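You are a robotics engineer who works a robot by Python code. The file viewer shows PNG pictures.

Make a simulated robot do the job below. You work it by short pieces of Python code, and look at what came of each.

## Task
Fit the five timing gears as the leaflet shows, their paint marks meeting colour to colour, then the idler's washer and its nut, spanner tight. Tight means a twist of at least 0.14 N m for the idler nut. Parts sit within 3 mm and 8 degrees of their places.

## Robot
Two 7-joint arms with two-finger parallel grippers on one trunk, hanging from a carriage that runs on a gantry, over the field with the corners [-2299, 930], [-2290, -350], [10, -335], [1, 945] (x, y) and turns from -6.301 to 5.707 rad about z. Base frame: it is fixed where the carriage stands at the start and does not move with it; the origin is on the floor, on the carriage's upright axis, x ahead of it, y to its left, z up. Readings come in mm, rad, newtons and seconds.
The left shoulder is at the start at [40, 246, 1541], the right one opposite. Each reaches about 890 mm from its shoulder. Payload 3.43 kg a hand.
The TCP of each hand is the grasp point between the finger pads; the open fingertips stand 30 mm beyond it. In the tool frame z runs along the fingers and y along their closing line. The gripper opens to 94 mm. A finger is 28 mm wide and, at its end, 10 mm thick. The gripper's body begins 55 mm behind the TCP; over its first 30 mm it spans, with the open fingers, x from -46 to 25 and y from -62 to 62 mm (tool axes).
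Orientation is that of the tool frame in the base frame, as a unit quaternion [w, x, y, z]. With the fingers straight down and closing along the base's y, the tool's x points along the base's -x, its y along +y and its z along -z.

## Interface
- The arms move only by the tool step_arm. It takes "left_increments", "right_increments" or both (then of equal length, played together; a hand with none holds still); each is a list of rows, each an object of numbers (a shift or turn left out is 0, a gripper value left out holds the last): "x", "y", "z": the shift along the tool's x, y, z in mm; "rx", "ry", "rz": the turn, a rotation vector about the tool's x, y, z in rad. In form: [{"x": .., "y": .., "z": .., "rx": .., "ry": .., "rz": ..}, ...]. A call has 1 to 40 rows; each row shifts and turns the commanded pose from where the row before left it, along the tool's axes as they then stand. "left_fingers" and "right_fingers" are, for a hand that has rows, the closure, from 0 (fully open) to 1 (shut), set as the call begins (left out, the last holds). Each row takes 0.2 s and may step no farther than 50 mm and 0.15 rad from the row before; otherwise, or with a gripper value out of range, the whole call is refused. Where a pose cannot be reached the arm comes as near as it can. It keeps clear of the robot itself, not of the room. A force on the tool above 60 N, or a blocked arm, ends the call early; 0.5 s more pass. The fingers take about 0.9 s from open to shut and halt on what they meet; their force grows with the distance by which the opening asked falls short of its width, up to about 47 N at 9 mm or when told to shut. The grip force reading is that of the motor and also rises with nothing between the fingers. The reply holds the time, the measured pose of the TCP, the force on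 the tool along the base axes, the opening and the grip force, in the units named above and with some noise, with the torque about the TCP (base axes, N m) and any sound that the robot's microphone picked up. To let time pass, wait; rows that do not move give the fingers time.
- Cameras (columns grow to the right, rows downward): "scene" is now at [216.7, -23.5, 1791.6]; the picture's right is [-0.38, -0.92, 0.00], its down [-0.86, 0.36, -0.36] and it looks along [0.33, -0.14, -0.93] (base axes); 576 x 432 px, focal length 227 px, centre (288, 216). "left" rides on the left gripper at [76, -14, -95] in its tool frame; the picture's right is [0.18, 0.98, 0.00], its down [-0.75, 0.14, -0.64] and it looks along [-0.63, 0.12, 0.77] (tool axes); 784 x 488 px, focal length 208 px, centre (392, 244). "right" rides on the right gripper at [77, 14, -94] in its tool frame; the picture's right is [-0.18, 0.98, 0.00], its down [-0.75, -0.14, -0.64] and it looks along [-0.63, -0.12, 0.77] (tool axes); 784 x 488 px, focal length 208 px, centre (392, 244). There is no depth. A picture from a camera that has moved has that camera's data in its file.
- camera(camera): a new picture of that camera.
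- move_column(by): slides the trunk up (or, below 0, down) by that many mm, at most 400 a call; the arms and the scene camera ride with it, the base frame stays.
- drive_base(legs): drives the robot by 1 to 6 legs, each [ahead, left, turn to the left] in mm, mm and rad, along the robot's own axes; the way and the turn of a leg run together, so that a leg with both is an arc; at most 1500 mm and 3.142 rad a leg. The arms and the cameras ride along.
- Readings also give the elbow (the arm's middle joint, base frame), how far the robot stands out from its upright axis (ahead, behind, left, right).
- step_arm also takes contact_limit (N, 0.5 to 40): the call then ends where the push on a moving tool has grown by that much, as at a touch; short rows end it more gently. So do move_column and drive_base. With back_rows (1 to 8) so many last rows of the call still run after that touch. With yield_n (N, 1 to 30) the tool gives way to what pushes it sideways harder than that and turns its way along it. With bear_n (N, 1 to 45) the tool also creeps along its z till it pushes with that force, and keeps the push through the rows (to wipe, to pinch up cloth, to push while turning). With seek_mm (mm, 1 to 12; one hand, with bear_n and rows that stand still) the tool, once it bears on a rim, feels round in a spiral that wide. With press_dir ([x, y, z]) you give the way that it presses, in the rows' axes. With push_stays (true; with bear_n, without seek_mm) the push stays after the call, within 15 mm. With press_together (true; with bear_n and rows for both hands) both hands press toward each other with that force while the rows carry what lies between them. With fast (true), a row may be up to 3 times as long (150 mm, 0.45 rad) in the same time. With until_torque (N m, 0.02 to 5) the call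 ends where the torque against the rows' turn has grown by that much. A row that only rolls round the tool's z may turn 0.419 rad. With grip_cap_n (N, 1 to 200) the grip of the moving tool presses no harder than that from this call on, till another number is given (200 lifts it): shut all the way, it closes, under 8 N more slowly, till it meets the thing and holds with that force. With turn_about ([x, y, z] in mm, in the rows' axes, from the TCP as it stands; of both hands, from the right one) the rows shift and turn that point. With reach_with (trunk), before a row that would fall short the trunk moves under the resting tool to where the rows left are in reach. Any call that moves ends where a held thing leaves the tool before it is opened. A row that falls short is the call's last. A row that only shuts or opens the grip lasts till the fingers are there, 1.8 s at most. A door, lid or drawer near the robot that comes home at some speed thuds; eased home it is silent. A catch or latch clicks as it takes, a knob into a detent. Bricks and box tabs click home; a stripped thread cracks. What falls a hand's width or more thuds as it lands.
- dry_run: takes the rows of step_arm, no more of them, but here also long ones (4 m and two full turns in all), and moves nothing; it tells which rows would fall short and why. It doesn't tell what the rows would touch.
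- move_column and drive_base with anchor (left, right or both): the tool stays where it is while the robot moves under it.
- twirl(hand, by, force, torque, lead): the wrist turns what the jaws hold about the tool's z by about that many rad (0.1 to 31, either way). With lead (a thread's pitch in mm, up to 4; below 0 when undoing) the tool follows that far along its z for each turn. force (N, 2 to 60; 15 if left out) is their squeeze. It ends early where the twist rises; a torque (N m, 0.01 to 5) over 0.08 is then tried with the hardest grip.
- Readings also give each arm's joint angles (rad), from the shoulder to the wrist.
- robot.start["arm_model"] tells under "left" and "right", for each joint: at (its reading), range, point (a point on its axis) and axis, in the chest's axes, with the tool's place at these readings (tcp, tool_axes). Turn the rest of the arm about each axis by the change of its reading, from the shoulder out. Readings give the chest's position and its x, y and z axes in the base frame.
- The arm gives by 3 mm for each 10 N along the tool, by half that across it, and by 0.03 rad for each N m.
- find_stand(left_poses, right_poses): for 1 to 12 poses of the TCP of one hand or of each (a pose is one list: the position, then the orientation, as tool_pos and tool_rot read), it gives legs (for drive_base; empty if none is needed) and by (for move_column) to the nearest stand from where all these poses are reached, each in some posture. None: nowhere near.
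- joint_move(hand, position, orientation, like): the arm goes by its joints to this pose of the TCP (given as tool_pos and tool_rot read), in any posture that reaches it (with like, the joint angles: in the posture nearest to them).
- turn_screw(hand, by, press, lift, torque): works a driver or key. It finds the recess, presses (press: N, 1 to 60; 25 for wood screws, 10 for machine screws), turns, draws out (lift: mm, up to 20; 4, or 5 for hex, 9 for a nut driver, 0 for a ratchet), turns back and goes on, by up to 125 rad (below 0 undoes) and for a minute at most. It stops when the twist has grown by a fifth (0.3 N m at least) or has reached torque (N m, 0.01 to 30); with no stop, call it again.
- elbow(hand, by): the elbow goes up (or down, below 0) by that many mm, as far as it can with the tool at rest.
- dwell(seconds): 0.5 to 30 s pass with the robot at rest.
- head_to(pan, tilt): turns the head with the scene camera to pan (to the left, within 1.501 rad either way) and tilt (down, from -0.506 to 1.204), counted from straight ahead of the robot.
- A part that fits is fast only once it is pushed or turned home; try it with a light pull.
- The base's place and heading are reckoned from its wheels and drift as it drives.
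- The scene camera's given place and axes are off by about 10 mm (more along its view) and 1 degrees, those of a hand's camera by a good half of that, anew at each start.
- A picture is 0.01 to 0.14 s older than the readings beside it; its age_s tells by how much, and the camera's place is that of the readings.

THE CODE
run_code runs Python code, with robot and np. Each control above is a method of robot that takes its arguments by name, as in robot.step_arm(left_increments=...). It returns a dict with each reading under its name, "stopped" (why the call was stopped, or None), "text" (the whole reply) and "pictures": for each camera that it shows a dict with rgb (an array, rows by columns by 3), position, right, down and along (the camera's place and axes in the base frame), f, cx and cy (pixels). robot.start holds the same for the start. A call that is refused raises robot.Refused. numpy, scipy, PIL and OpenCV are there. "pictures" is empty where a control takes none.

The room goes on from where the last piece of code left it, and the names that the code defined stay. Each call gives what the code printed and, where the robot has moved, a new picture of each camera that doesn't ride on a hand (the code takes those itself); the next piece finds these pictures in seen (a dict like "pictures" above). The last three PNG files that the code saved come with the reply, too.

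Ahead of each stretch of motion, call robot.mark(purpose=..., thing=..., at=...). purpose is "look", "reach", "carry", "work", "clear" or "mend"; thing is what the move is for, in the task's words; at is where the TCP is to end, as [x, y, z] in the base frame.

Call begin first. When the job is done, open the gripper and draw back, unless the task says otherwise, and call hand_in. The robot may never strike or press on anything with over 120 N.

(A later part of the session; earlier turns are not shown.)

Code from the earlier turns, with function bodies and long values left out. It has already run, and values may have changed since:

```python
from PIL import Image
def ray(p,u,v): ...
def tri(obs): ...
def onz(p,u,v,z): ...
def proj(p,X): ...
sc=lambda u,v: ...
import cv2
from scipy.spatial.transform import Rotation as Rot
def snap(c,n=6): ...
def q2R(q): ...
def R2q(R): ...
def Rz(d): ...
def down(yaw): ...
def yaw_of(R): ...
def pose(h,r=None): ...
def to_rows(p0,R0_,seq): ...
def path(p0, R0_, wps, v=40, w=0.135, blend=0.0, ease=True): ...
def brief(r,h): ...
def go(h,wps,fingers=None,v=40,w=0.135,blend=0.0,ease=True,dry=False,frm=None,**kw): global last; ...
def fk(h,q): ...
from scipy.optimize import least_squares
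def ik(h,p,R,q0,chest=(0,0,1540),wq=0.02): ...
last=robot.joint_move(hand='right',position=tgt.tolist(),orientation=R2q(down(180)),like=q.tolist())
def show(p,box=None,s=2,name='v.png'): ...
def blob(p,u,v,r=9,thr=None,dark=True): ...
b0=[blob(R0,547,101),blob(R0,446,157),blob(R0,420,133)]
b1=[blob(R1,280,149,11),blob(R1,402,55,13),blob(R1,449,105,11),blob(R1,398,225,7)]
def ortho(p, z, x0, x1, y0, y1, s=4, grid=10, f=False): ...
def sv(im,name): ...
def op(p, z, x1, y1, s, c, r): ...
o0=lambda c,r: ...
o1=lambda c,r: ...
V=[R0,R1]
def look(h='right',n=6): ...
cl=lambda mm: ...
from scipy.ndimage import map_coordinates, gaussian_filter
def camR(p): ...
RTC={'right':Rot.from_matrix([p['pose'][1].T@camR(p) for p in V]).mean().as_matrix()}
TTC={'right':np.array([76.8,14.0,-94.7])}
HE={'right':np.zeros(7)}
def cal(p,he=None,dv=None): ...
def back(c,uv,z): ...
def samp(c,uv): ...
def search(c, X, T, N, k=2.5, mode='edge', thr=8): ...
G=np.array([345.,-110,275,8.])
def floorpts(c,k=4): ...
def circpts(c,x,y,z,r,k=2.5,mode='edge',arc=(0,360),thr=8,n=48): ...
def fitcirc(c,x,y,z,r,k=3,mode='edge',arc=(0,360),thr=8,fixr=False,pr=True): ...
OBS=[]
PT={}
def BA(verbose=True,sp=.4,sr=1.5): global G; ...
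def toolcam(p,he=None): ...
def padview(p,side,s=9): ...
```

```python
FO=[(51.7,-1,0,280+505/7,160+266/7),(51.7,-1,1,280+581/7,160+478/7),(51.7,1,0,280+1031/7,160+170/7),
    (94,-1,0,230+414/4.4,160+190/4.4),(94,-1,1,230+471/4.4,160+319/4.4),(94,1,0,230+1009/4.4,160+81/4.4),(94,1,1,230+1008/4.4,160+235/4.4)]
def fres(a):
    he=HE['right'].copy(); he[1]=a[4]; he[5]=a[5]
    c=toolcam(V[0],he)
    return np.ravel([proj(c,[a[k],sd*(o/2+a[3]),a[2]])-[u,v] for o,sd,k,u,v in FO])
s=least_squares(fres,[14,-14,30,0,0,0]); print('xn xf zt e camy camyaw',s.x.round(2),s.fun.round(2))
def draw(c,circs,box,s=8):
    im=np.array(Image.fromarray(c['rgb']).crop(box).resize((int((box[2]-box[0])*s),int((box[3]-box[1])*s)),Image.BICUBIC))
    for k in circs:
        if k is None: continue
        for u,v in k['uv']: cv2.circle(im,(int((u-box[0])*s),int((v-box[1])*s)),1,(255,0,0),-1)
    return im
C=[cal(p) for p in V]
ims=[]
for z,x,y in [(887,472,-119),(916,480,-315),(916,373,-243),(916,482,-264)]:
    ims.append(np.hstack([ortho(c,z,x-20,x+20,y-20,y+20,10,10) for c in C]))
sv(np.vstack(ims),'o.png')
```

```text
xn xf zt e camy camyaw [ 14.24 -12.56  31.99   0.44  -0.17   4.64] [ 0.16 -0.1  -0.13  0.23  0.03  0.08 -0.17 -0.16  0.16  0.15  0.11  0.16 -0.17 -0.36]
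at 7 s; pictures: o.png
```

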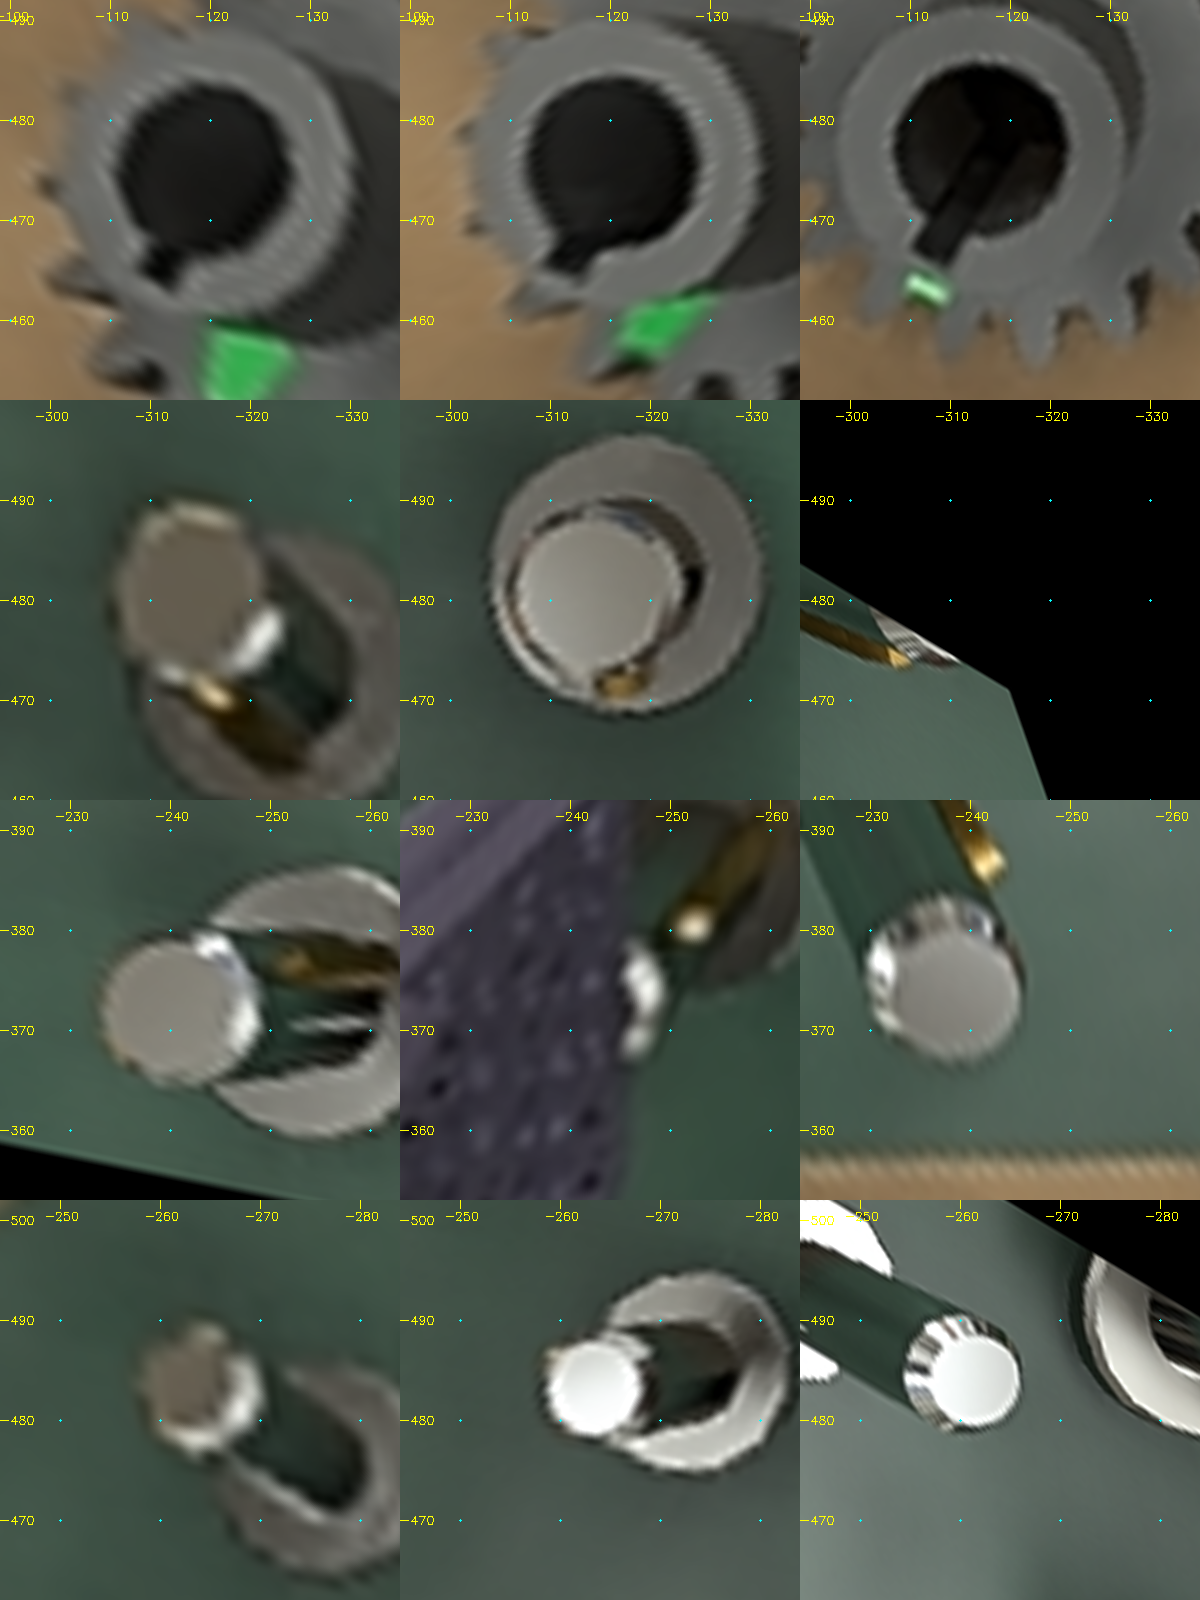

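```python
def addc(i,nm,x,y,z,r,sg=.25,**kw):
    global OBS
    print(i,nm,end=' ')
    k=fitcirc(cal(V[i]),x,y,z,r,**kw)
    if k is not None:
        OBS=[o for o in OBS if not(o[0]==i and o[1]==nm)]+[(i,nm,k['cuv'],sg)]
    return k
addc(0,'hubA',475,-119.3,887,8.7,mode='up',k=1.5); addc(1,'hubA',476,-120.2,887,8.7,mode='up',k=1.5); addc(2,'hubA',477,-117,887,8.7,mode='up',k=1.5)
addc(0,'crankT',480.5,-314,916,7.4,k=1.2,sg=.5); addc(1,'crankT',481,-314.5,916,7.5,k=1.2,mode='dn')
addc(0,'pumpT',371.7,-239.8,916,6.6,k=1.2,sg=.5); addc(2,'pumpT',373.5,-238.7,916,6.6,k=1.2,sg=.4)
addc(1,'oilT',483,-263.5,916,4.5,k=1.2,mode='dn'); addc(2,'oilT',484,-261.5,916,4.5,k=1.2,mode='dn')
OBS.append((2,'b1',np.array(blob(V[2],507,148,13))+[.3,0],.6))
addc(0,'crankS',481,-314.5,886,16,k=2,mode='dn');addc(1,'crankS',481,-314.5,886,16,k=2,mode='dn')
addc(0,'idlerS',415,-323,886,20,k=2,mode='dn');addc(1,'idlerS',415,-323,886,20,k=2,arc=(-130,130))
addc(0,'oilS',483,-263.5,886,12,k=2,mode='dn',arc=(100,370));addc(1,'oilS',483,-263.5,886,12,k=2,mode='dn',arc=(140,400));addc(2,'oilS',484,-261.5,886,12,k=2,mode='dn',arc=(-30,180))
addc(0,'pumpS',372,-240,886,15,k=2,mode='dn',arc=(150,400));addc(2,'pumpS',373.5,-238.7,886,15,k=2,mode='dn',arc=(-70,150))
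FP=np.array([14.,-14,30,0])
def BA(verbose=True,sp=.5,sr=1.5,frm=0):
    global G,FP
    names=sorted({o[1] for o in OBS if sum(b[1]==o[1] for b in OBS)>1})
    for nm in names:
        if nm not in PT: PT[nm]=tri([(cal(V[o[0]]),*o[2]) for o in OBS if o[1]==nm])[0]
    vs=[i for i,p in enumerate(V) if p['hand']=='right' and ('fl' in p or any(o[0]==i for o in OBS))]
    x0=np.r_[HE['right'],G,np.ravel([V[i].get('dv',np.zeros(6)) for i in vs]),np.ravel([PT[n] for n in names]),FP]
    k0=11+6*len(vs)
    rob=lambda r:np.sign(r)*np.sqrt(2*np.log1p(r*r/2))
    def res(x,info=False):
        he=x[:7]; g=x[7:11]; dv=x[11:k0].reshape(-1,6); pts=dict(zip(names,x[k0:-4].reshape(-1,3))); a=x[-4:]
        out=[he/np.r_[4,4,5,10,10,10,.1],(dv/np.r_[sp,sp,sp,sr,sr,sr]).ravel(),[(a[0]+a[1])/1.5,(a[2]-30.3)/1.]]
        c=toolcam(V[0],he); out.append(np.ravel([proj(c,[a[k],sd*(o/2+a[3]),a[2]])-[u,v] for o,sd,k,u,v in FO])/.3)
        for n in names:
            if n[-1]=='T' and n[:-1]+'S' in pts: out.append((pts[n]-pts[n[:-1]+'S'])[:2]/.1)
            if n[-1]=='S': out.append([(pts[n][2]-pts['crankS'][2])/.2])
        th=g[3]*1e-3; E=[np.array([np.cos(th),np.sin(th),0]),np.array([-np.sin(th),np.cos(th),0])]; o=np.array([g[0],g[1],0])
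        for j,i in enumerate(vs):
            c=cal(V[i],he,dv[j]); fr=[]
            for a,(uv,sc,idx) in zip(E,V[i].get('fl',[])):
                if len(uv): r=((back(c,uv,0)-o)@a-idx*g[2])*sc; fr+=list(r); out.append(rob(r/.15)*.6)
            pr={}
            for vi,nm,uv,sg in OBS:
                if vi==i and nm in pts: r=proj(c,pts[nm])-uv; out.append(rob(r/sg/2)*2); pr[nm]=r.round(2).tolist()
            if info and i>=frm: print(i,'dv',dv[j].round(2),'floor',len(fr),round(np.median(np.abs(fr)),2) if fr else None,pr)
        return np.concatenate(out)
    s=least_squares(res,x0,max_nfev=12); x=s.x
    sd=np.sqrt(np.diag(np.linalg.inv(s.jac.T@s.jac)))
    HE['right']=x[:7]; G=x[7:11]; FP=x[-4:]
    for j,i in enumerate(vs): V[i]['dv']=x[11+6*j:17+6*j]
    for j,n in enumerate(names): PT[n]=x[k0+3*j:k0+3*j+3]
    print('HE',x[:7].round(2),'sd',sd[:7].round(2),'G',G.round(2),'FP',FP)
    if verbose: res(x,True)
    print({n:PT[n].round(2).tolist() for n in names})
BA()
```

```text
0 hubA circle z=887.0 [ 474.81 -119.49    8.71] n 46 med 0.01
1 hubA circle z=887.0 [ 475.68 -120.25    8.71] n 45 med 0.10
2 hubA circle z=887.0 [ 476.97 -117.1     8.66] n 46 med 0.08
0 crankT circle z=916.0 [ 480.29 -314.83    8.55] n 47 med 0.30
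1 crankT circle z=916.0 [ 480.58 -314.12    7.46] n 40 med 0.10
0 pumpT circle z=916.0 [ 371.7  -241.1     7.57] n 39 med 0.13
2 pumpT circle z=916.0 [ 373.52 -238.52    6.39] n 48 med 0.10
1 oilT circle z=916.0 [ 483.17 -263.36    4.57] n 48 med 0.10
2 oilT circle z=916.0 [ 483.94 -261.47    4.49] n 46 med 0.09
0 crankS circle z=886.0 [ 480.75 -314.14   15.16] n 40 med 0.19
1 crankS circle z=886.0 [ 480.66 -313.89   15.43] n 48 med 0.11
0 idlerS circle z=886.0 [ 415.92 -321.38   19.43] n 45 med 0.21
1 idlerS circle z=886.0 [ 415.62 -321.84   19.19] n 44 med 0.14
0 oilS circle z=886.0 [ 484.03 -263.2    11.32] n 48 med 0.11
1 oilS circle z=886.0 [ 483.41 -263.09   11.2 ] n 48 med 0.30
2 oilS circle z=886.0 [ 483.93 -261.77   11.04] n 38 med 0.21
0 pumpS circle z=886.0 [ 372.45 -239.66   14.66] n 48 med 0.11
2 pumpS circle z=886.0 [ 372.61 -238.68   14.4 ] n 47 med 0.11
HE [-0.7   0.12 -9.05 -2.09  4.88  6.7   0.01] sd [0.36 0.22 1.14 0.86 0.88 1.79 0.06] G [ 327.61 -112.59  276.49    5.12] FP [ 13.9   -13.049  30.262   0.68 ]
0 dv [-0.03  0.16 -0.25  0.32  0.52  0.02] floor 340 0.01 {'b1': [0.07, -0.24], 'b2': [-0.11, 0.11], 'b3': [-0.07, 0.07], 'hubA': [-0.1, 0.09], 'crankT': [0.31, 0.05], 'pumpT': [0.66, 0.49], 'crankS': [0.19, 0.11], 'idlerS': [-0.14, 0.03], 'oilS': [0.09, -0.13], 'pumpS': [-0.16, -0.18]}
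1 dv [ 0.62  0.11  0.24  0.01 -0.45 -0.87] floor 113 0.05 {'b1': [-0.06, -0.02], 'b2': [-0.06, 0.05], 'b3': [-0.04, 0.03], 'hubA': [0.0, 0.09], 'crankT': [0.05, -0.09], 'oilT': [-0.08, -0.28], 'crankS': [0.1, 0.12], 'idlerS': [-0.12, 0.07], 'oilS': [0.15, -0.07]}
2 dv [-0.6  -0.27  0.11 -0.28  0.93 -0.19] floor 152 0.04 {'hubA': [-0.05, 0.05], 'pumpT': [-0.23, 0.06], 'oilT': [0.01, -0.01], 'b1': [0.19, -0.87], 'oilS': [0.05, 0.16], 'pumpS': [0.08, -0.1]}
{'b1': [454.47, -208.69, 885.12], 'b2': [505.24, -356.27, 886.89], 'b3': [460.54, -396.48, 886.89], 'crankS': [480.85, -313.39, 887.27], 'crankT': [480.83, -313.39, 915.75], 'hubA': [474.79, -115.79, 885.07], 'idlerS': [415.61, -321.44, 887.27], 'oilS': [483.54, -262.45, 887.26], 'oilT': [483.48, -262.45, 917.07], 'pumpS': [371.44, -239.68, 887.3], 'pumpT': [371.43, -239.72, 916.81]}
at 7 s; pictures: none, as the robot has not moved
```

```python
C=[cal(p) for p in V]
x,y,_=PT['hubA']
def mark_c(im,s,rs,ang=None):
    h=im.shape[0]/2
    for r in rs: cv2.circle(im,(int(h*16),int(h*16)),int(r*s*16),(255,0,0),1,cv2.LINE_AA,4)
    for a in (ang if ang is not None else []):
        cv2.line(im,(int(h),int(h)),(int(h-h*np.sin(np.radians(a))),int(h-h*np.cos(np.radians(a)))),(0,255,255),1,cv2.LINE_AA)
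    return im
def oc(c,x,y,z,h,s,rs=(),ang=None): return mark_c(ortho(c,z,x-h,x+h+1e-6,y-h,y+h+1e-6,s,0),s,rs,ang)
sv(np.vstack([np.hstack([oc(C[i],x,y,z,36,7,[30],[154]) for z in (869,871,873)]) for i in (1,2)]),'o.png')
x,y,_=PT['crankT']
sv(np.vstack([np.hstack([oc(C[i],x,y,z,16,14,[8.3,11],[187]) for z in (906,909,912)]) for i in (0,1)]),'a.png')
```

```text
at 7 s; pictures: o.png, a.png
```

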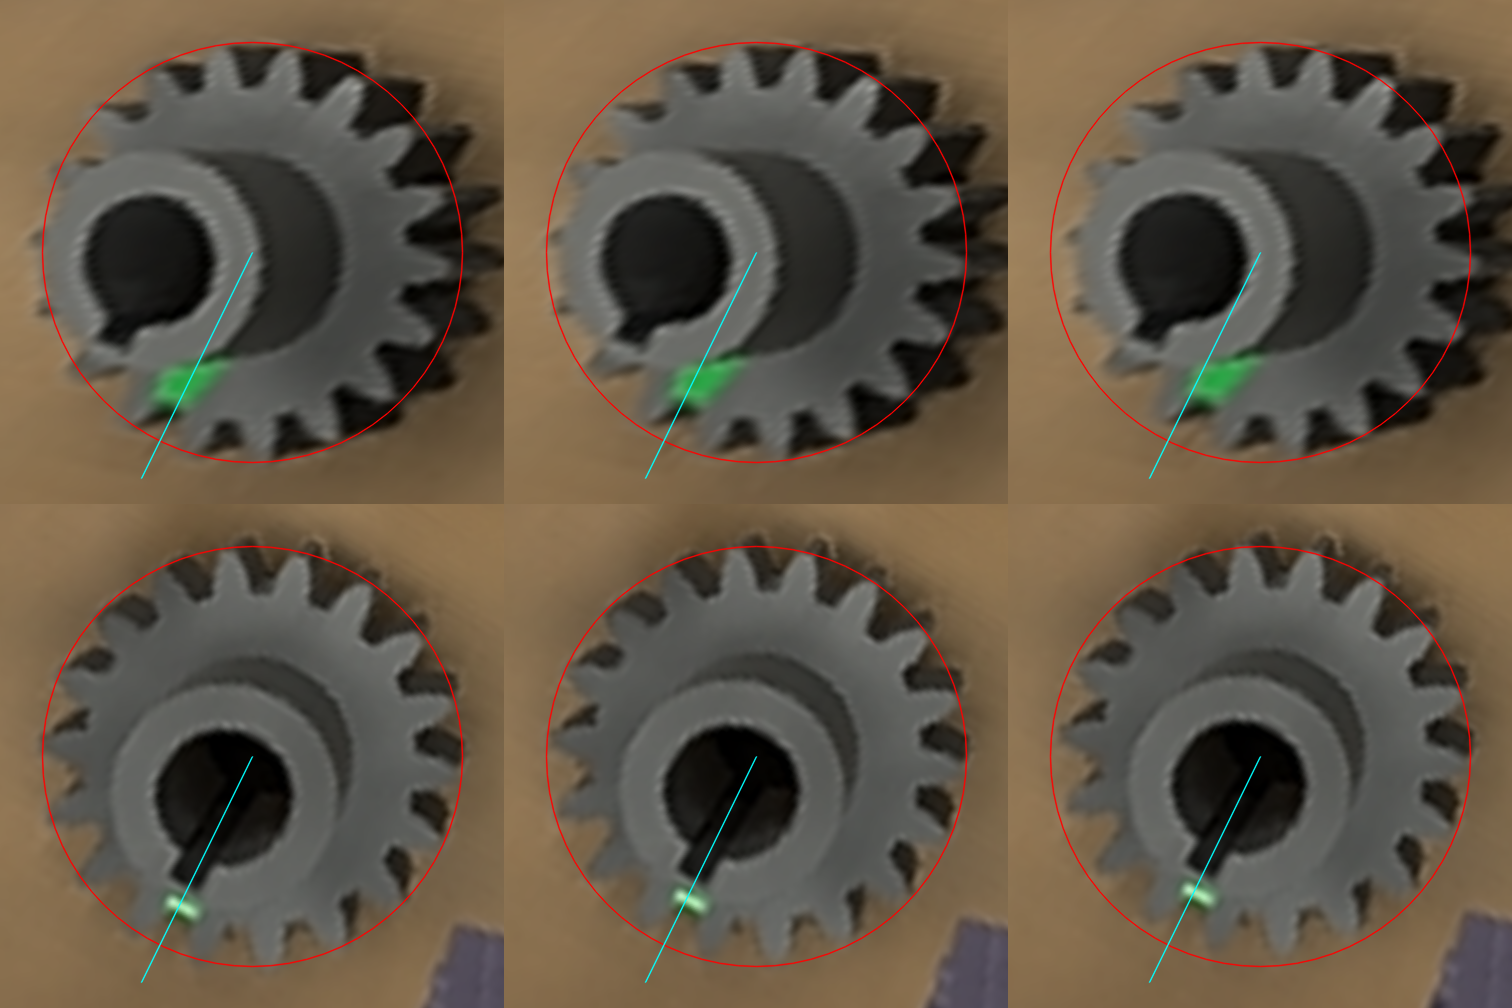

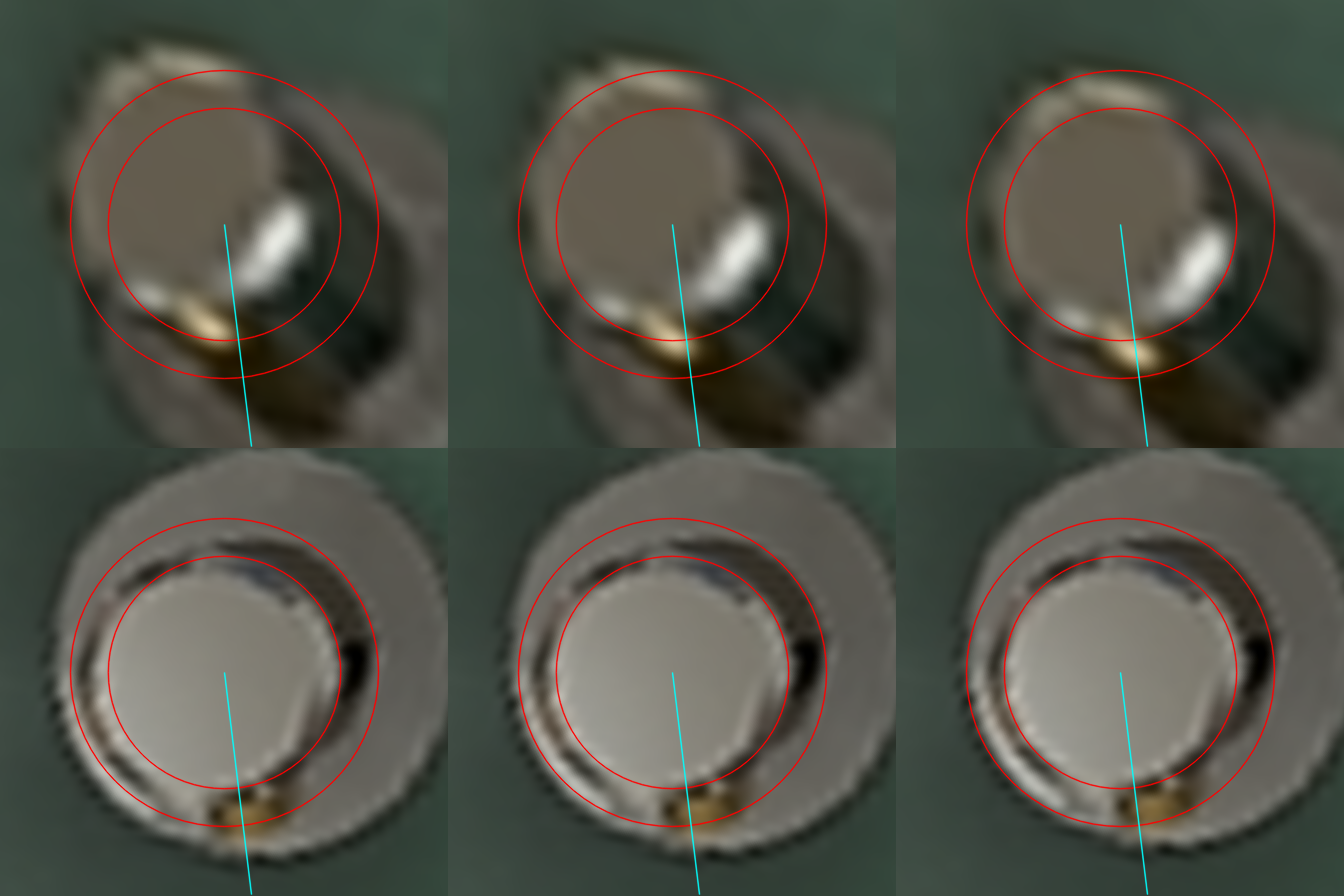

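```python
def grip(h,f,n=1,**kw):
    global last
    last=robot.step_arm(**{h+'_increments':[{'z':0}]*n,h+'_fingers':f},**kw); brief(last,h); return last
robot.mark(purpose='reach',thing='small timing gear (green mark)',at=[475.2,-115.6,902.5])
go('right',[([475.2,-115.6,902.5],down(155))],v=14)
p=look(); 
if not last['stopped'] and abs(last['right_force'][2])<4:
    grip('right',1.0); print(last['text'])
    p=look()
sv(np.hstack([np.array(Image.fromarray(p['rgb']).crop((300,130,480,300)).resize((810,765),Image.BICUBIC)) for p in V[-2:]]),'v.png')
```

```text
t=8.1 right pos [ 474.3 -115.1  902.2] yaw 155.04 z-axis [-0.002 -0.002 -1.   ] F [0.3, -0.4, -0.2] T [-0.07, 0.04, -0.01] open 51.7 grip 0.0 q [0.801, 0.202, -1.382, 0.812, -1.002, -0.517, -0.752] stopped: None {"right joints allow a turn about the tool's z of": [5.236, -2.967]}
view 3 cam in tool [ 76.499  14.409 -94.182]
t=9.1 right pos [ 474.1 -115.5  902.2] yaw 155.04 z-axis [-0.    -0.002 -1.   ] F [0.5, 0.3, 1.3] T [0.0, 0.0, -0.04] open 28.2 grip 46.7 q [0.801, 0.204, -1.382, 0.813, -1.0, -0.517, -0.752] stopped: None {'left_mean force': [-0.21, -0.1, 0.09], 'right_mean force': [-0.23, -0.29, 0.48], "right joints allow a turn about the tool's z of": [5.236, -2.967]}
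t: 9.1
left_tool_pos: [419.5, 374.0, 1232.4]
left_tool_rot: [0.0, 0.0, 1.0, 0.0]
left_force: [-0.7, -0.2, -1.0]
left_mean force: [-0.21, -0.1, 0.09]
left_wrist_torque: [0.01, -0.04, -0.01]
left_opening: 94.0
left_grip_force: 0.1
left_joint angles: [-0.817, 2.278, 0.358, 2.011, -0.859, 0.19, 2.494]
left_elbow: [226.5, 498.6, 1674.3]
right_tool_pos: [474.1, -115.5, 902.2]
right_tool_rot: [0.001, 0.976, -0.216, 0.0]
right_force: [0.5, 0.3, 1.3]
right_mean force: [-0.23, -0.29, 0.48]
right_wrist_torque: [0.0, 0.0, -0.04]
right_opening: 28.2
right_grip_force: 46.7
right_joint angles: [0.801, 0.204, -1.382, 0.813, -1.0, -0.517, -0.752]
right_elbow: [287.3, -283.3, 1310.5]
right joints allow a turn about the tool's z of: [5.236, -2.967]
trunk travel left (down, up): [-694.0, 87.0]
robot x, y, heading: [1.3, 1.6, 0.002]
stands out: [565.0, 94.0, 581.0, 362.0]
chest position: [0.0, -0.9, 1539.4]
chest axes: [[1.0, 0.0, -0.0001], [0.0, 1.0, -0.0001], [0.0001, 0.0001, 1.0]]
head pan, tilt: [-0.393, 1.201]
view 4 cam in tool [ 76.683  14.369 -94.039]
at 9 s; pictures: scene, v.png
```

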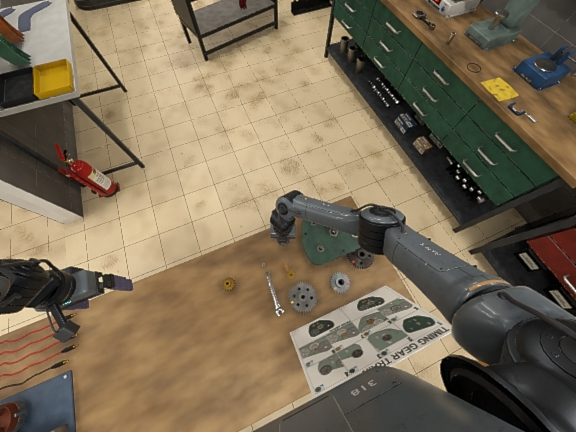

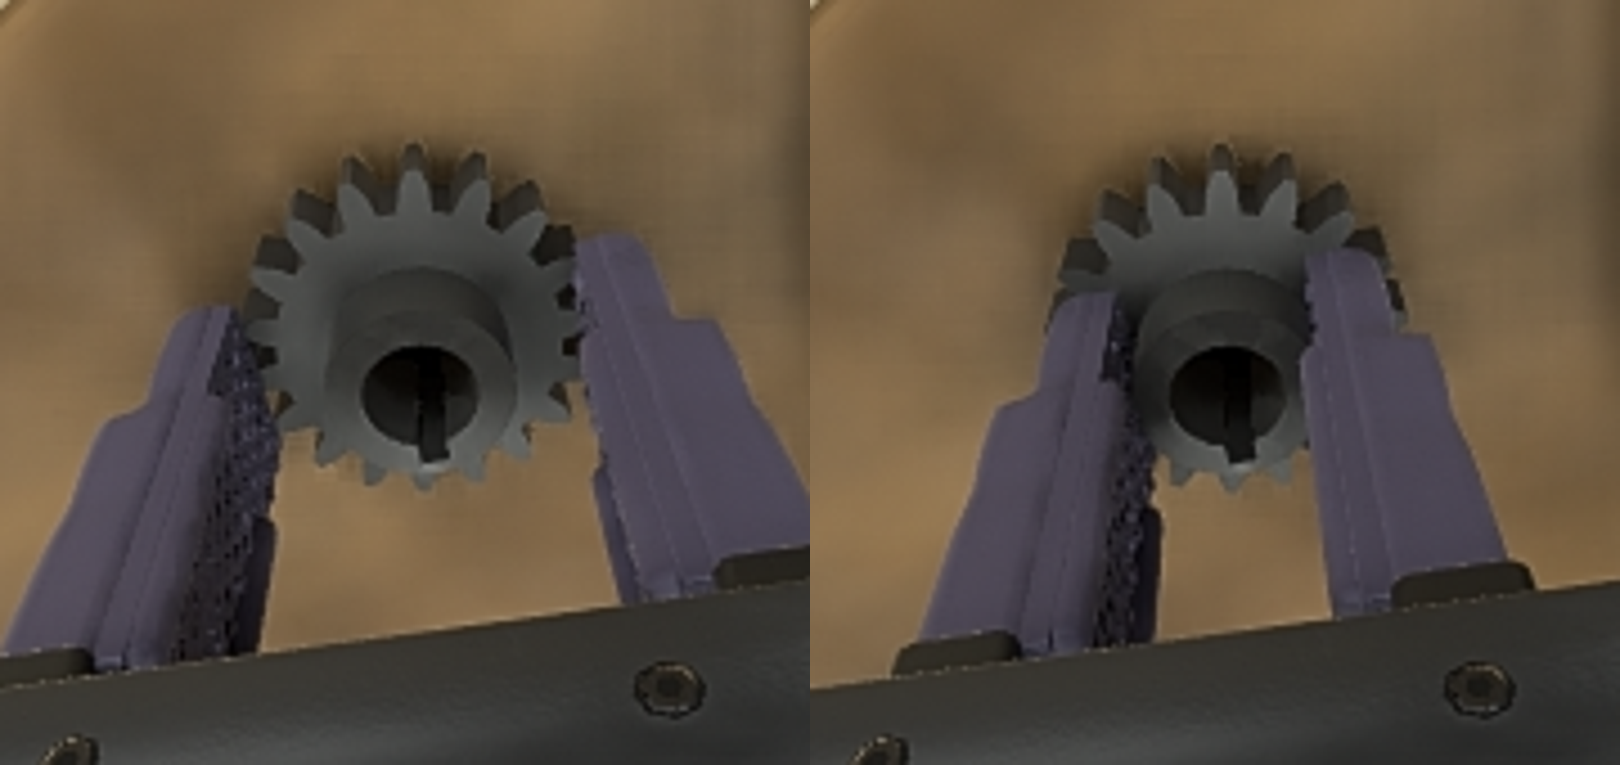

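```python
addc(3,'hubA',*PT['hubA'],8.7,mode='up',k=2)
robot.mark(purpose='carry',thing='small timing gear (green mark)',at=[480.8,-313.4,931])
p0,_=pose('right')
go('right',[(p0+[0,0,60],down(158)),([476,-190,992],down(172)),([480,-290,990],down(187)),([480.8,-313.4,970],down(190))],v=30,blend=.7)
p=look(); show(p,(160,0,620,300),3.5)
```

```text
3 hubA circle z=885.1 [ 474.04 -115.45    8.93] n 45 med 0.09
t=11.8 right pos [ 480.1 -313.7  970.3] yaw -170.47 z-axis [ 0.005  0.006 -1.   ] F [0.1, 0.1, -2.1] T [0.02, 0.01, 0.02] open 28.2 grip 46.4 q [0.894, 0.707, -1.422, 1.194, -1.073, -0.34, -1.379] stopped: None {"right joints allow a turn about the tool's z of": [6.283, -2.094]}
view 5 cam in tool [ 75.807  12.409 -93.78 ]
at 12 s; pictures: scene, v.png
```

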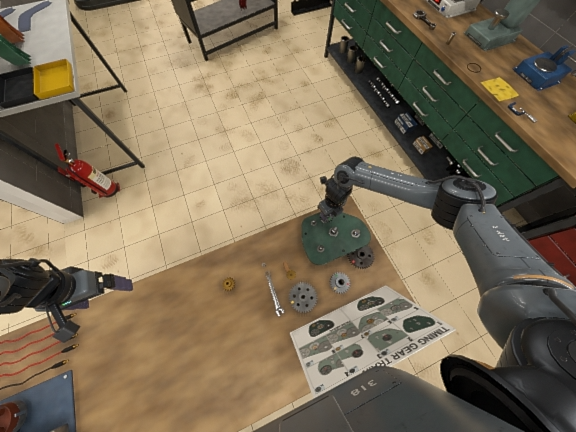

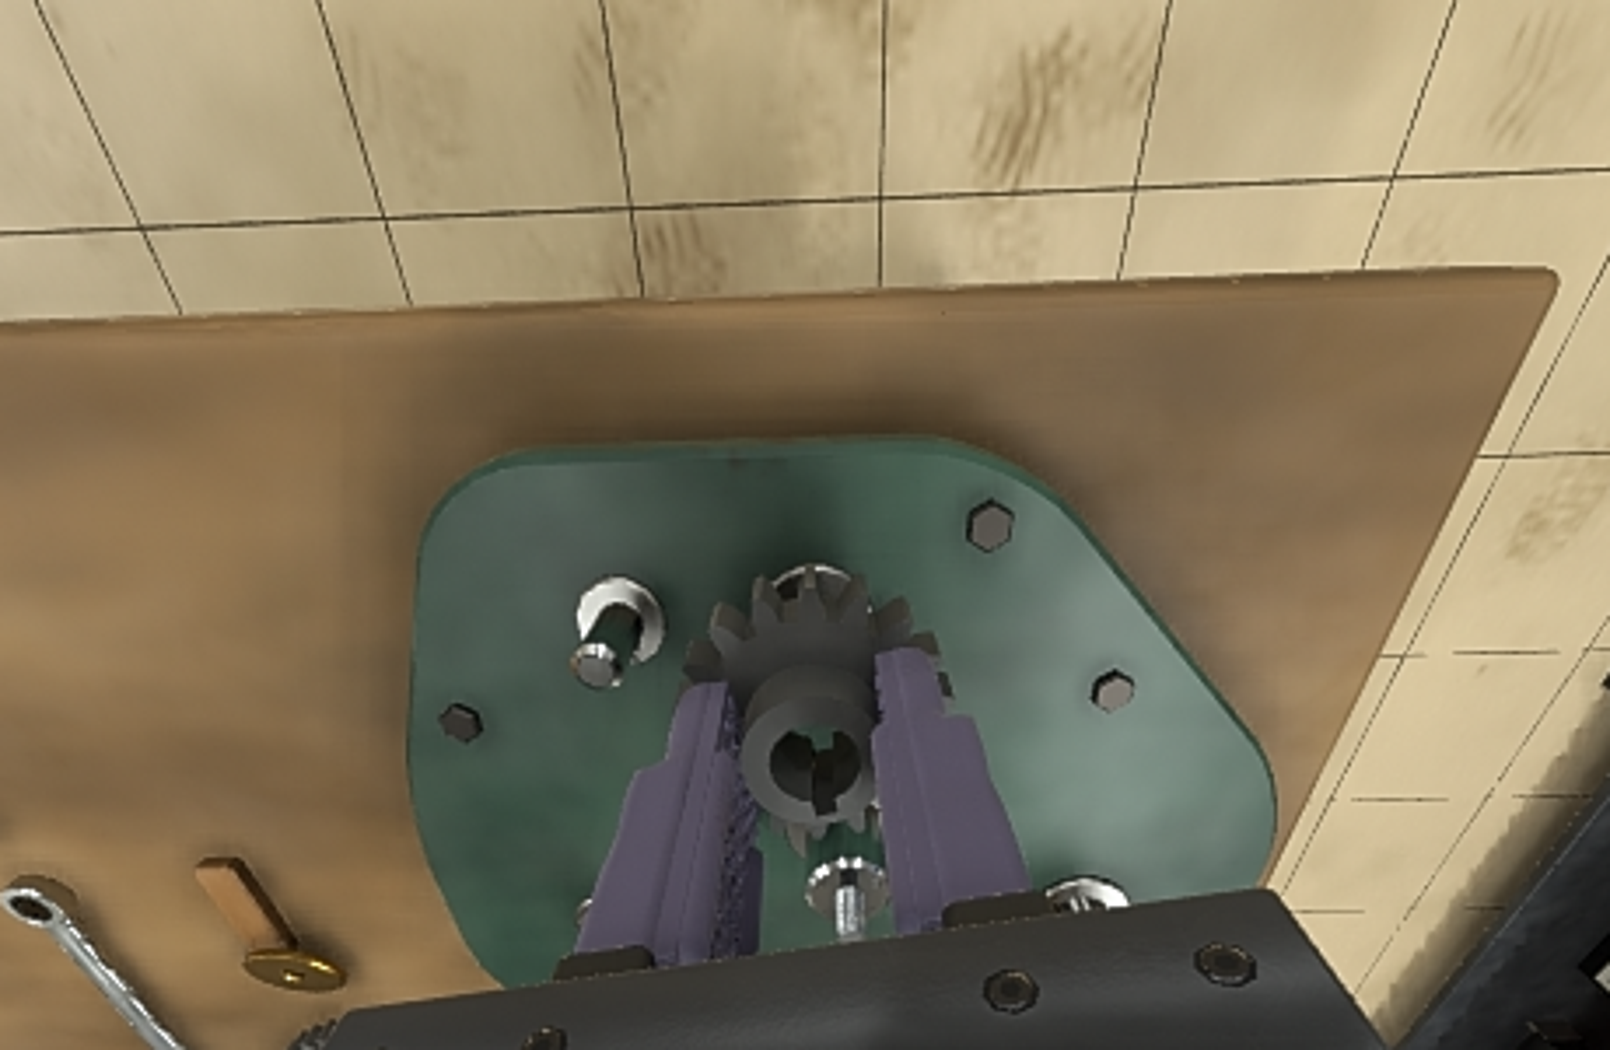

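```python
def addbolt(i,nm,X=None):
    global OBS
    c=cal(V[i]); X=PT[nm] if X is None else X; h=12; s=6
    im=ortho(c,X[2],X[0]-h,X[0]+h+1e-6,X[1]-h,X[1]+h+1e-6,s,0).astype(float)
    g=im[...,1]-im[...,0]; edge=np.r_[g[0],g[-1],g[:,0],g[:,-1]]
    if np.percentile(edge,3)<5: return
    m=(g<np.median(edge)*.45).astype(np.uint8); n,lab=cv2.connectedComponents(m); l=lab[h*s,h*s]
    if l==0: return
    ys,xs=np.nonzero(lab==l); Y=[X[0]+h-(ys.mean()+.5)/s,X[1]+h-(xs.mean()+.5)/s,X[2]]
    if not 60<len(ys)/s/s<170: return
    print(i,nm,np.round(Y,2),round(len(ys)/s/s))
    OBS=[o for o in OBS if not(o[0]==i and o[1]==nm)]+[(i,nm,proj(c,Y),.25)]
for i in (0,1,2,3,5):
    for nm in ('b1','b2','b3'): addbolt(i,nm)
for i in (3,5): V[i]['fl']=floorpts(cal(V[i]),2)
addc(5,'oilS',*PT['oilS'],11.2,k=1.5,mode='dn',arc=(-130,130),sg=.4); addc(5,'oilT',*PT['oilT'],4.5,k=1.5,sg=.4)
addc(3,'oilS',*PT['oilS'],11.2,k=2,mode='dn',arc=(-30,180),sg=.5); addc(3,'oilT',*PT['oilT'],4.5,k=2,sg=.5)
OBS=[o for o in OBS if not(o[0]==0 and o[1] in('pumpT','crankT'))]
BA()
zt=902.2-PT['hubA'][2]
for i in (3,4,5): k=fitcirc(toolcam(V[i]),0,0,zt,8.8,mode='up')
def phase(c,x,y,z,r,N,arc=(0,360),ch=None):
    a=np.radians(np.arange(arc[0],arc[1],.5)); X=np.c_[x+r*np.cos(a),y+r*np.sin(a),z+0*a]
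    v=samp(c,proj(c,X)); v=v.mean(1) if ch is None else v@np.array(ch); v=(v-v.mean())*np.hanning(len(v))
    return np.degrees(np.angle((v*np.exp(1j*N*a)).sum()))/N
for i in (2,3): print('tooth phase',[round(phase(cal(V[i]),*PT['hubA'][:2],PT['hubA'][2]-14,26,18,arc,[-1,0,1.3]),2) for arc in [(-75,25),(105,205)]], yaw_of(cal(V[i])['tool'][1]))
print(cal(V[5])['tool'])
```

```text
0 b3 [ 460.63 -396.41  886.89] 86
1 b3 [ 460.35 -396.82  886.89] 96
2 b1 [ 453.29 -210.89  885.12] 117
3 b1 [ 452.17 -210.27  885.12] 121
5 b3 [ 460.36 -396.93  886.89] 119
5 oilS circle z=887.3 [ 483.7  -262.65   11.23] n 45 med 0.23
5 oilT circle z=917.1 [ 484.06 -262.81    4.03] n 48 med 0.10
3 oilS circle z=887.3 [ 483.26 -264.03   12.82] n 24 med 0.31
3 oilT circle: too few
HE [-0.86  0.09 -8.88 -2.09  5.13  6.49 -0.02] sd [0.32 0.19 1.08 0.67 0.69 1.61 0.06] G [ 327.33 -112.65  276.47    5.53] FP [ 13.831 -13.094  30.327   0.647]
0 dv [ 0.04  0.25 -0.15  0.31  0.47  0.18] floor 340 0.01 {'b1': [0.12, -0.1], 'b2': [-0.07, 0.07], 'hubA': [-0.11, 0.04], 'crankS': [0.22, 0.16], 'idlerS': [-0.1, 0.07], 'oilS': [0.09, -0.03], 'pumpS': [0.0, -0.08], 'b3': [-0.03, -0.03]}
1 dv [ 0.69  0.16  0.27  0.02 -0.05 -0.68] floor 113 0.04 {'b1': [-0.04, 0.2], 'b2': [-0.04, 0.03], 'hubA': [-0.03, 0.09], 'oilT': [-0.07, -0.44], 'crankS': [0.13, 0.05], 'idlerS': [-0.08, 0.1], 'oilS': [0.11, -0.21], 'b3': [-0.08, -0.01]}
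2 dv [-0.5  -0.43  0.65 -0.29  1.53  0.07] floor 152 0.04 {'hubA': [0.05, 0.0], 'oilT': [-0.03, -0.07], 'oilS': [0.31, 0.03], 'pumpS': [-0.03, -0.12], 'b1': [-1.93, 0.26]}
3 dv [-0.   -0.08 -1.04 -0.58  0.29  0.16] floor 129 0.04 {'hubA': [-0.07, 0.02], 'b1': [0.14, -0.86], 'oilS': [-0.23, 1.14]}
5 dv [-0.23  0.1   0.35  1.03 -0.87 -0.66] floor 135 0.06 {'b3': [0.06, 0.01], 'oilS': [0.04, -0.03], 'oilT': [-0.03, 0.34]}
{'b1': [454.38, -209.38, 886.56], 'b2': [505.16, -356.17, 887.17], 'b3': [460.48, -396.45, 887.79], 'crankS': [480.86, -313.43, 887.78], 'hubA': [474.66, -115.94, 885.22], 'idlerS': [415.69, -321.47, 887.77], 'oilS': [483.59, -262.59, 887.77], 'oilT': [483.52, -262.59, 917.35], 'pumpS': [371.64, -239.71, 887.82]}
circle z=17.0 [0.01 0.44 8.9 ] n 45 med 0.10
circle z=17.0 [-0.03  0.02  8.88] n 45 med 0.09
circle z=17.0 [-0.11  0.02  8.88] n 39 med 0.10
tooth phase [np.float64(6.19), np.float64(5.96)] 160.16899767122803
tooth phase [np.float64(6.19), np.float64(6.02)] 154.97605982345263
(array([ 479.873, -313.598,  970.653]), array([[ 0.986,  0.167,  0.006],
       [ 0.167, -0.986,  0.005],
       [ 0.007, -0.004, -1.   ]]))
at 12 s; pictures: none, as the robot has not moved
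```

```python
OBS=[o for o in OBS if not(o[0]==3 and o[1]=='oilS') and o[1]!='b1']
robot.mark(purpose='carry',thing='small timing gear (green mark)',at=[480.9,-313.4,931])
x,y,_=PT['crankS']
go('right',[([x+.1,y,963],down(189)),([x+.1,y,927],down(189))],v=4,frm=cal(V[5])['tool'],contact_limit=8)
p=look(); show(p,(260,100,540,300),5)
```

```text
t=14.8 right pos [ 482.4 -312.1  932.1] yaw -170.71 z-axis [-0.004 -0.    -1.   ] F [0.3, -0.3, -2.6] T [0.01, 0.01, 0.02] open 28.2 grip 46.7 q [0.864, 0.623, -1.452, 1.031, -1.002, -0.309, -1.45] stopped: stopped in row 13 (right hand): the force on the tool changed by as much as was asked; the commanded pose now lies on the row's line, as far along as the tool got {"right joints allow a turn about the tool's z of": [6.283, -2.094], 'stopped in row 13 (right hand)': "the force on the tool changed by as much as was asked; the commanded pose now lies on the row's line, as far along as the tool got"}
view 6 cam in tool [ 75.452  13.994 -95.206]
at 15 s; pictures: scene, v.png
```

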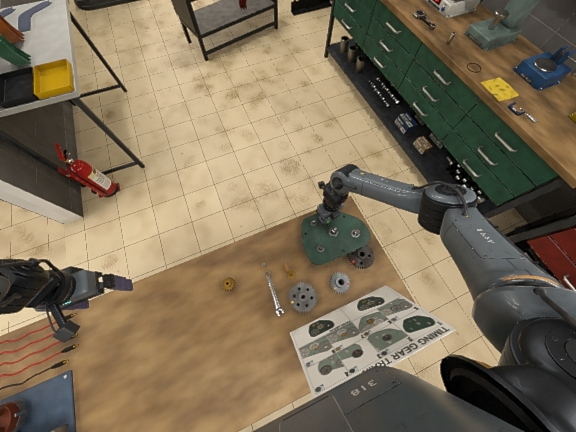

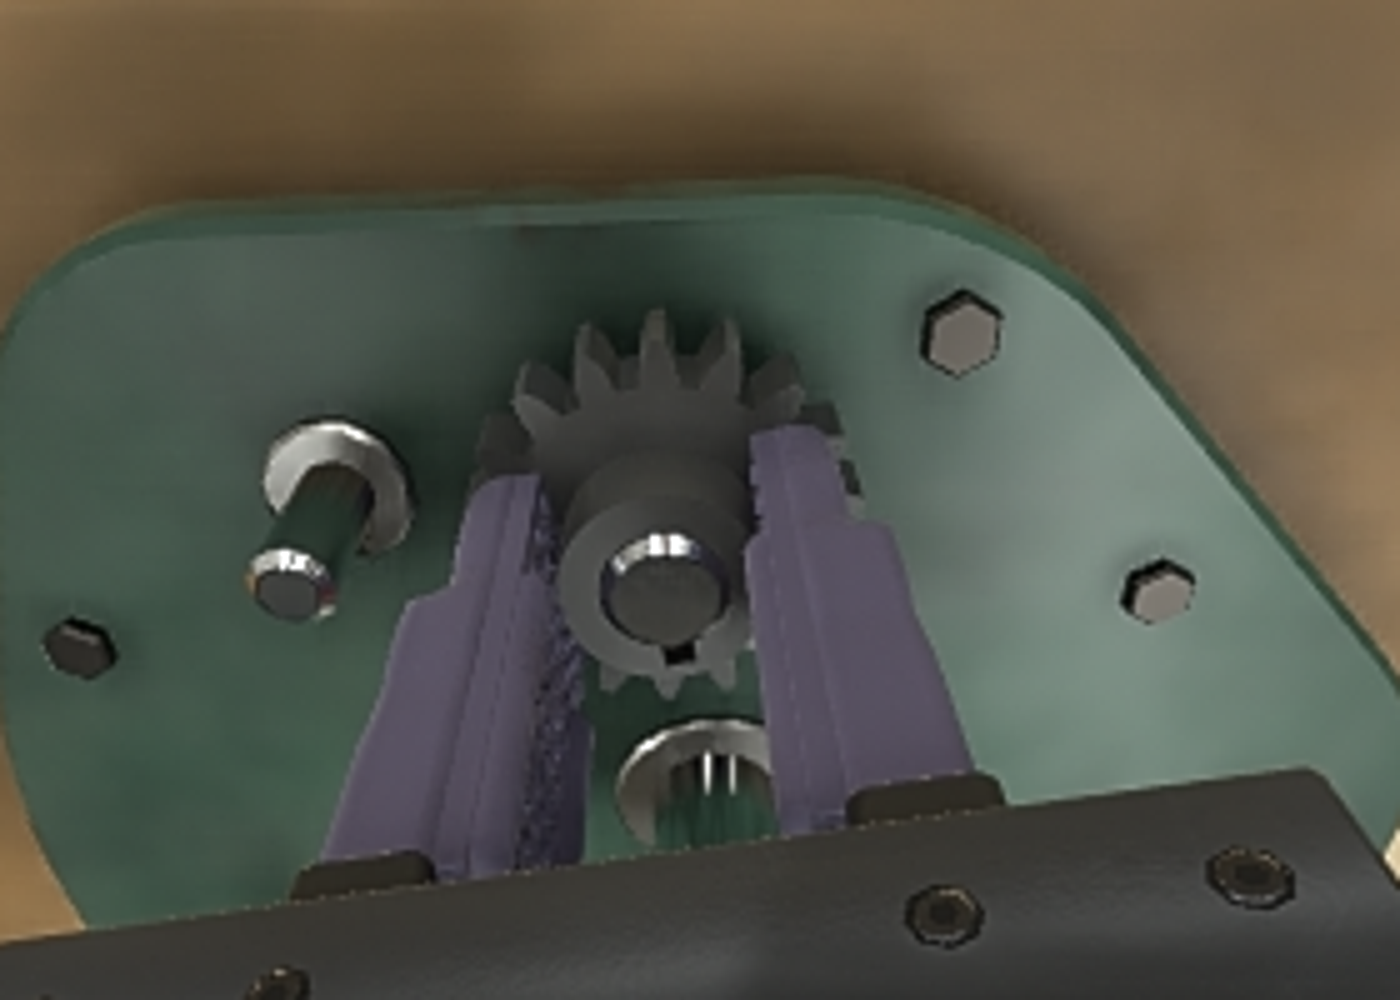

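```python
V[6]['fl']=floorpts(cal(V[6]),2)
addc(6,'oilS',*PT['oilS'],11.2,k=3,mode='dn',arc=(-110,130),sg=.4); addc(6,'oilT',*PT['oilT'],4.3,k=2,sg=.4); addbolt(6,'b3'); addbolt(6,'b2')
fitcirc(cal(V[6]),*PT['crankS'][:2],916.3,7.4,k=2)
robot.mark(purpose='work',thing='small timing gear (green mark)',at=[482,-312.5,931])
last=robot.step_arm(right_increments=[{'z':0}]*3,bear_n=12); brief(last,'right')
```

```text
6 oilS circle z=887.8 [ 485.26 -261.27   10.9 ] n 40 med 0.25
6 oilT circle z=917.4 [ 484.79 -261.52    4.35] n 48 med 0.15
6 b3 [ 461.93 -394.58  887.79] 117
circle z=916.3 [ 481.4  -312.19    7.59] n 45 med 0.21
t=15.6 right pos [ 482.6 -312.2  932. ] yaw -170.71 z-axis [-0.004 -0.    -1.   ] F [-5.6, -0.4, 13.1] T [-0.02, -0.01, -0.02] open 28.2 grip 47.1 q [0.864, 0.62, -1.452, 1.028, -1.002, -0.309, -1.452] stopped: None {'left_mean force': [0.3, 0.22, -0.29], 'right_mean force': [-4.63, 0.32, 9.78], "right joints allow a turn about the tool's z of": [6.283, -2.094]}
at 16 s; pictures: scene
```

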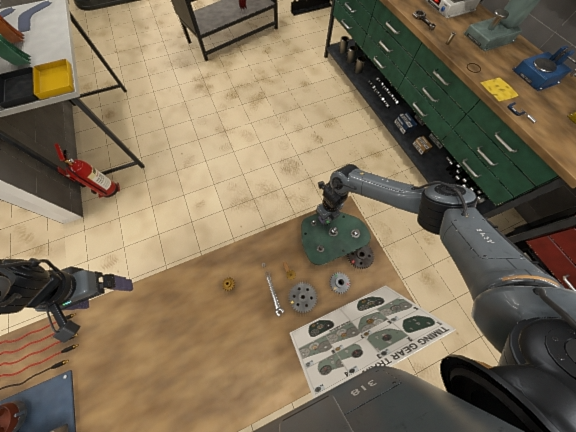

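```python
k=fitcirc(cal(V[1]),*back(cal(V[1]),[445.2,239.8],885)[0],10.5,mode='up',k=2)
hb=k['c']
robot.mark(purpose='clear',thing='small timing gear (green mark)',at=[482,-312,975])
grip('right',cl(54))
robot.mark(purpose='reach',thing='dark timing gear (red mark)',at=[hb[0],hb[1],903])
p0,_=pose('right')
go('right',[(p0+[0,0,50],down(189)),([420,-345,1000],down(189)),([hb[0]+20,hb[1],985],down(189)),([hb[0],hb[1],955],down(189))],v=30,blend=.8)
p=look(); show(p)
```

```text
circle z=885.0 [ 285.18 -386.92   10.68] n 47 med 0.10
t=16.7 right pos [ 482.  -310.7  933.6] yaw -170.71 z-axis [-0.006 -0.001 -1.   ] F [-0.6, 0.1, 0.3] T [-0.01, 0.0, 0.02] open 54.2 grip 0.0 q [0.866, 0.618, -1.452, 1.028, -1.004, -0.311, -1.449] stopped: None {'left_mean force': [0.07, 0.28, 0.01], 'right_mean force': [-0.39, -0.86, -0.53], "right joints allow a turn about the tool's z of": [6.283, -2.094]}
t=19.3 right pos [ 283.7 -389.4  950.6] yaw -171.28 z-axis [ 0.004 -0.006 -1.   ] F [0.5, -0.8, 0.5] T [-0.01, -0.02, -0.02] open 54.2 grip 0.1 q [0.585, 1.168, -1.477, 1.733, -0.763, -0.461, -1.374] stopped: None {"right joints allow a turn about the tool's z of": [4.538, -1.745]}
view 7 cam in tool [ 75.802  13.778 -93.048]
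at 19 s; pictures: scene, v.png
```

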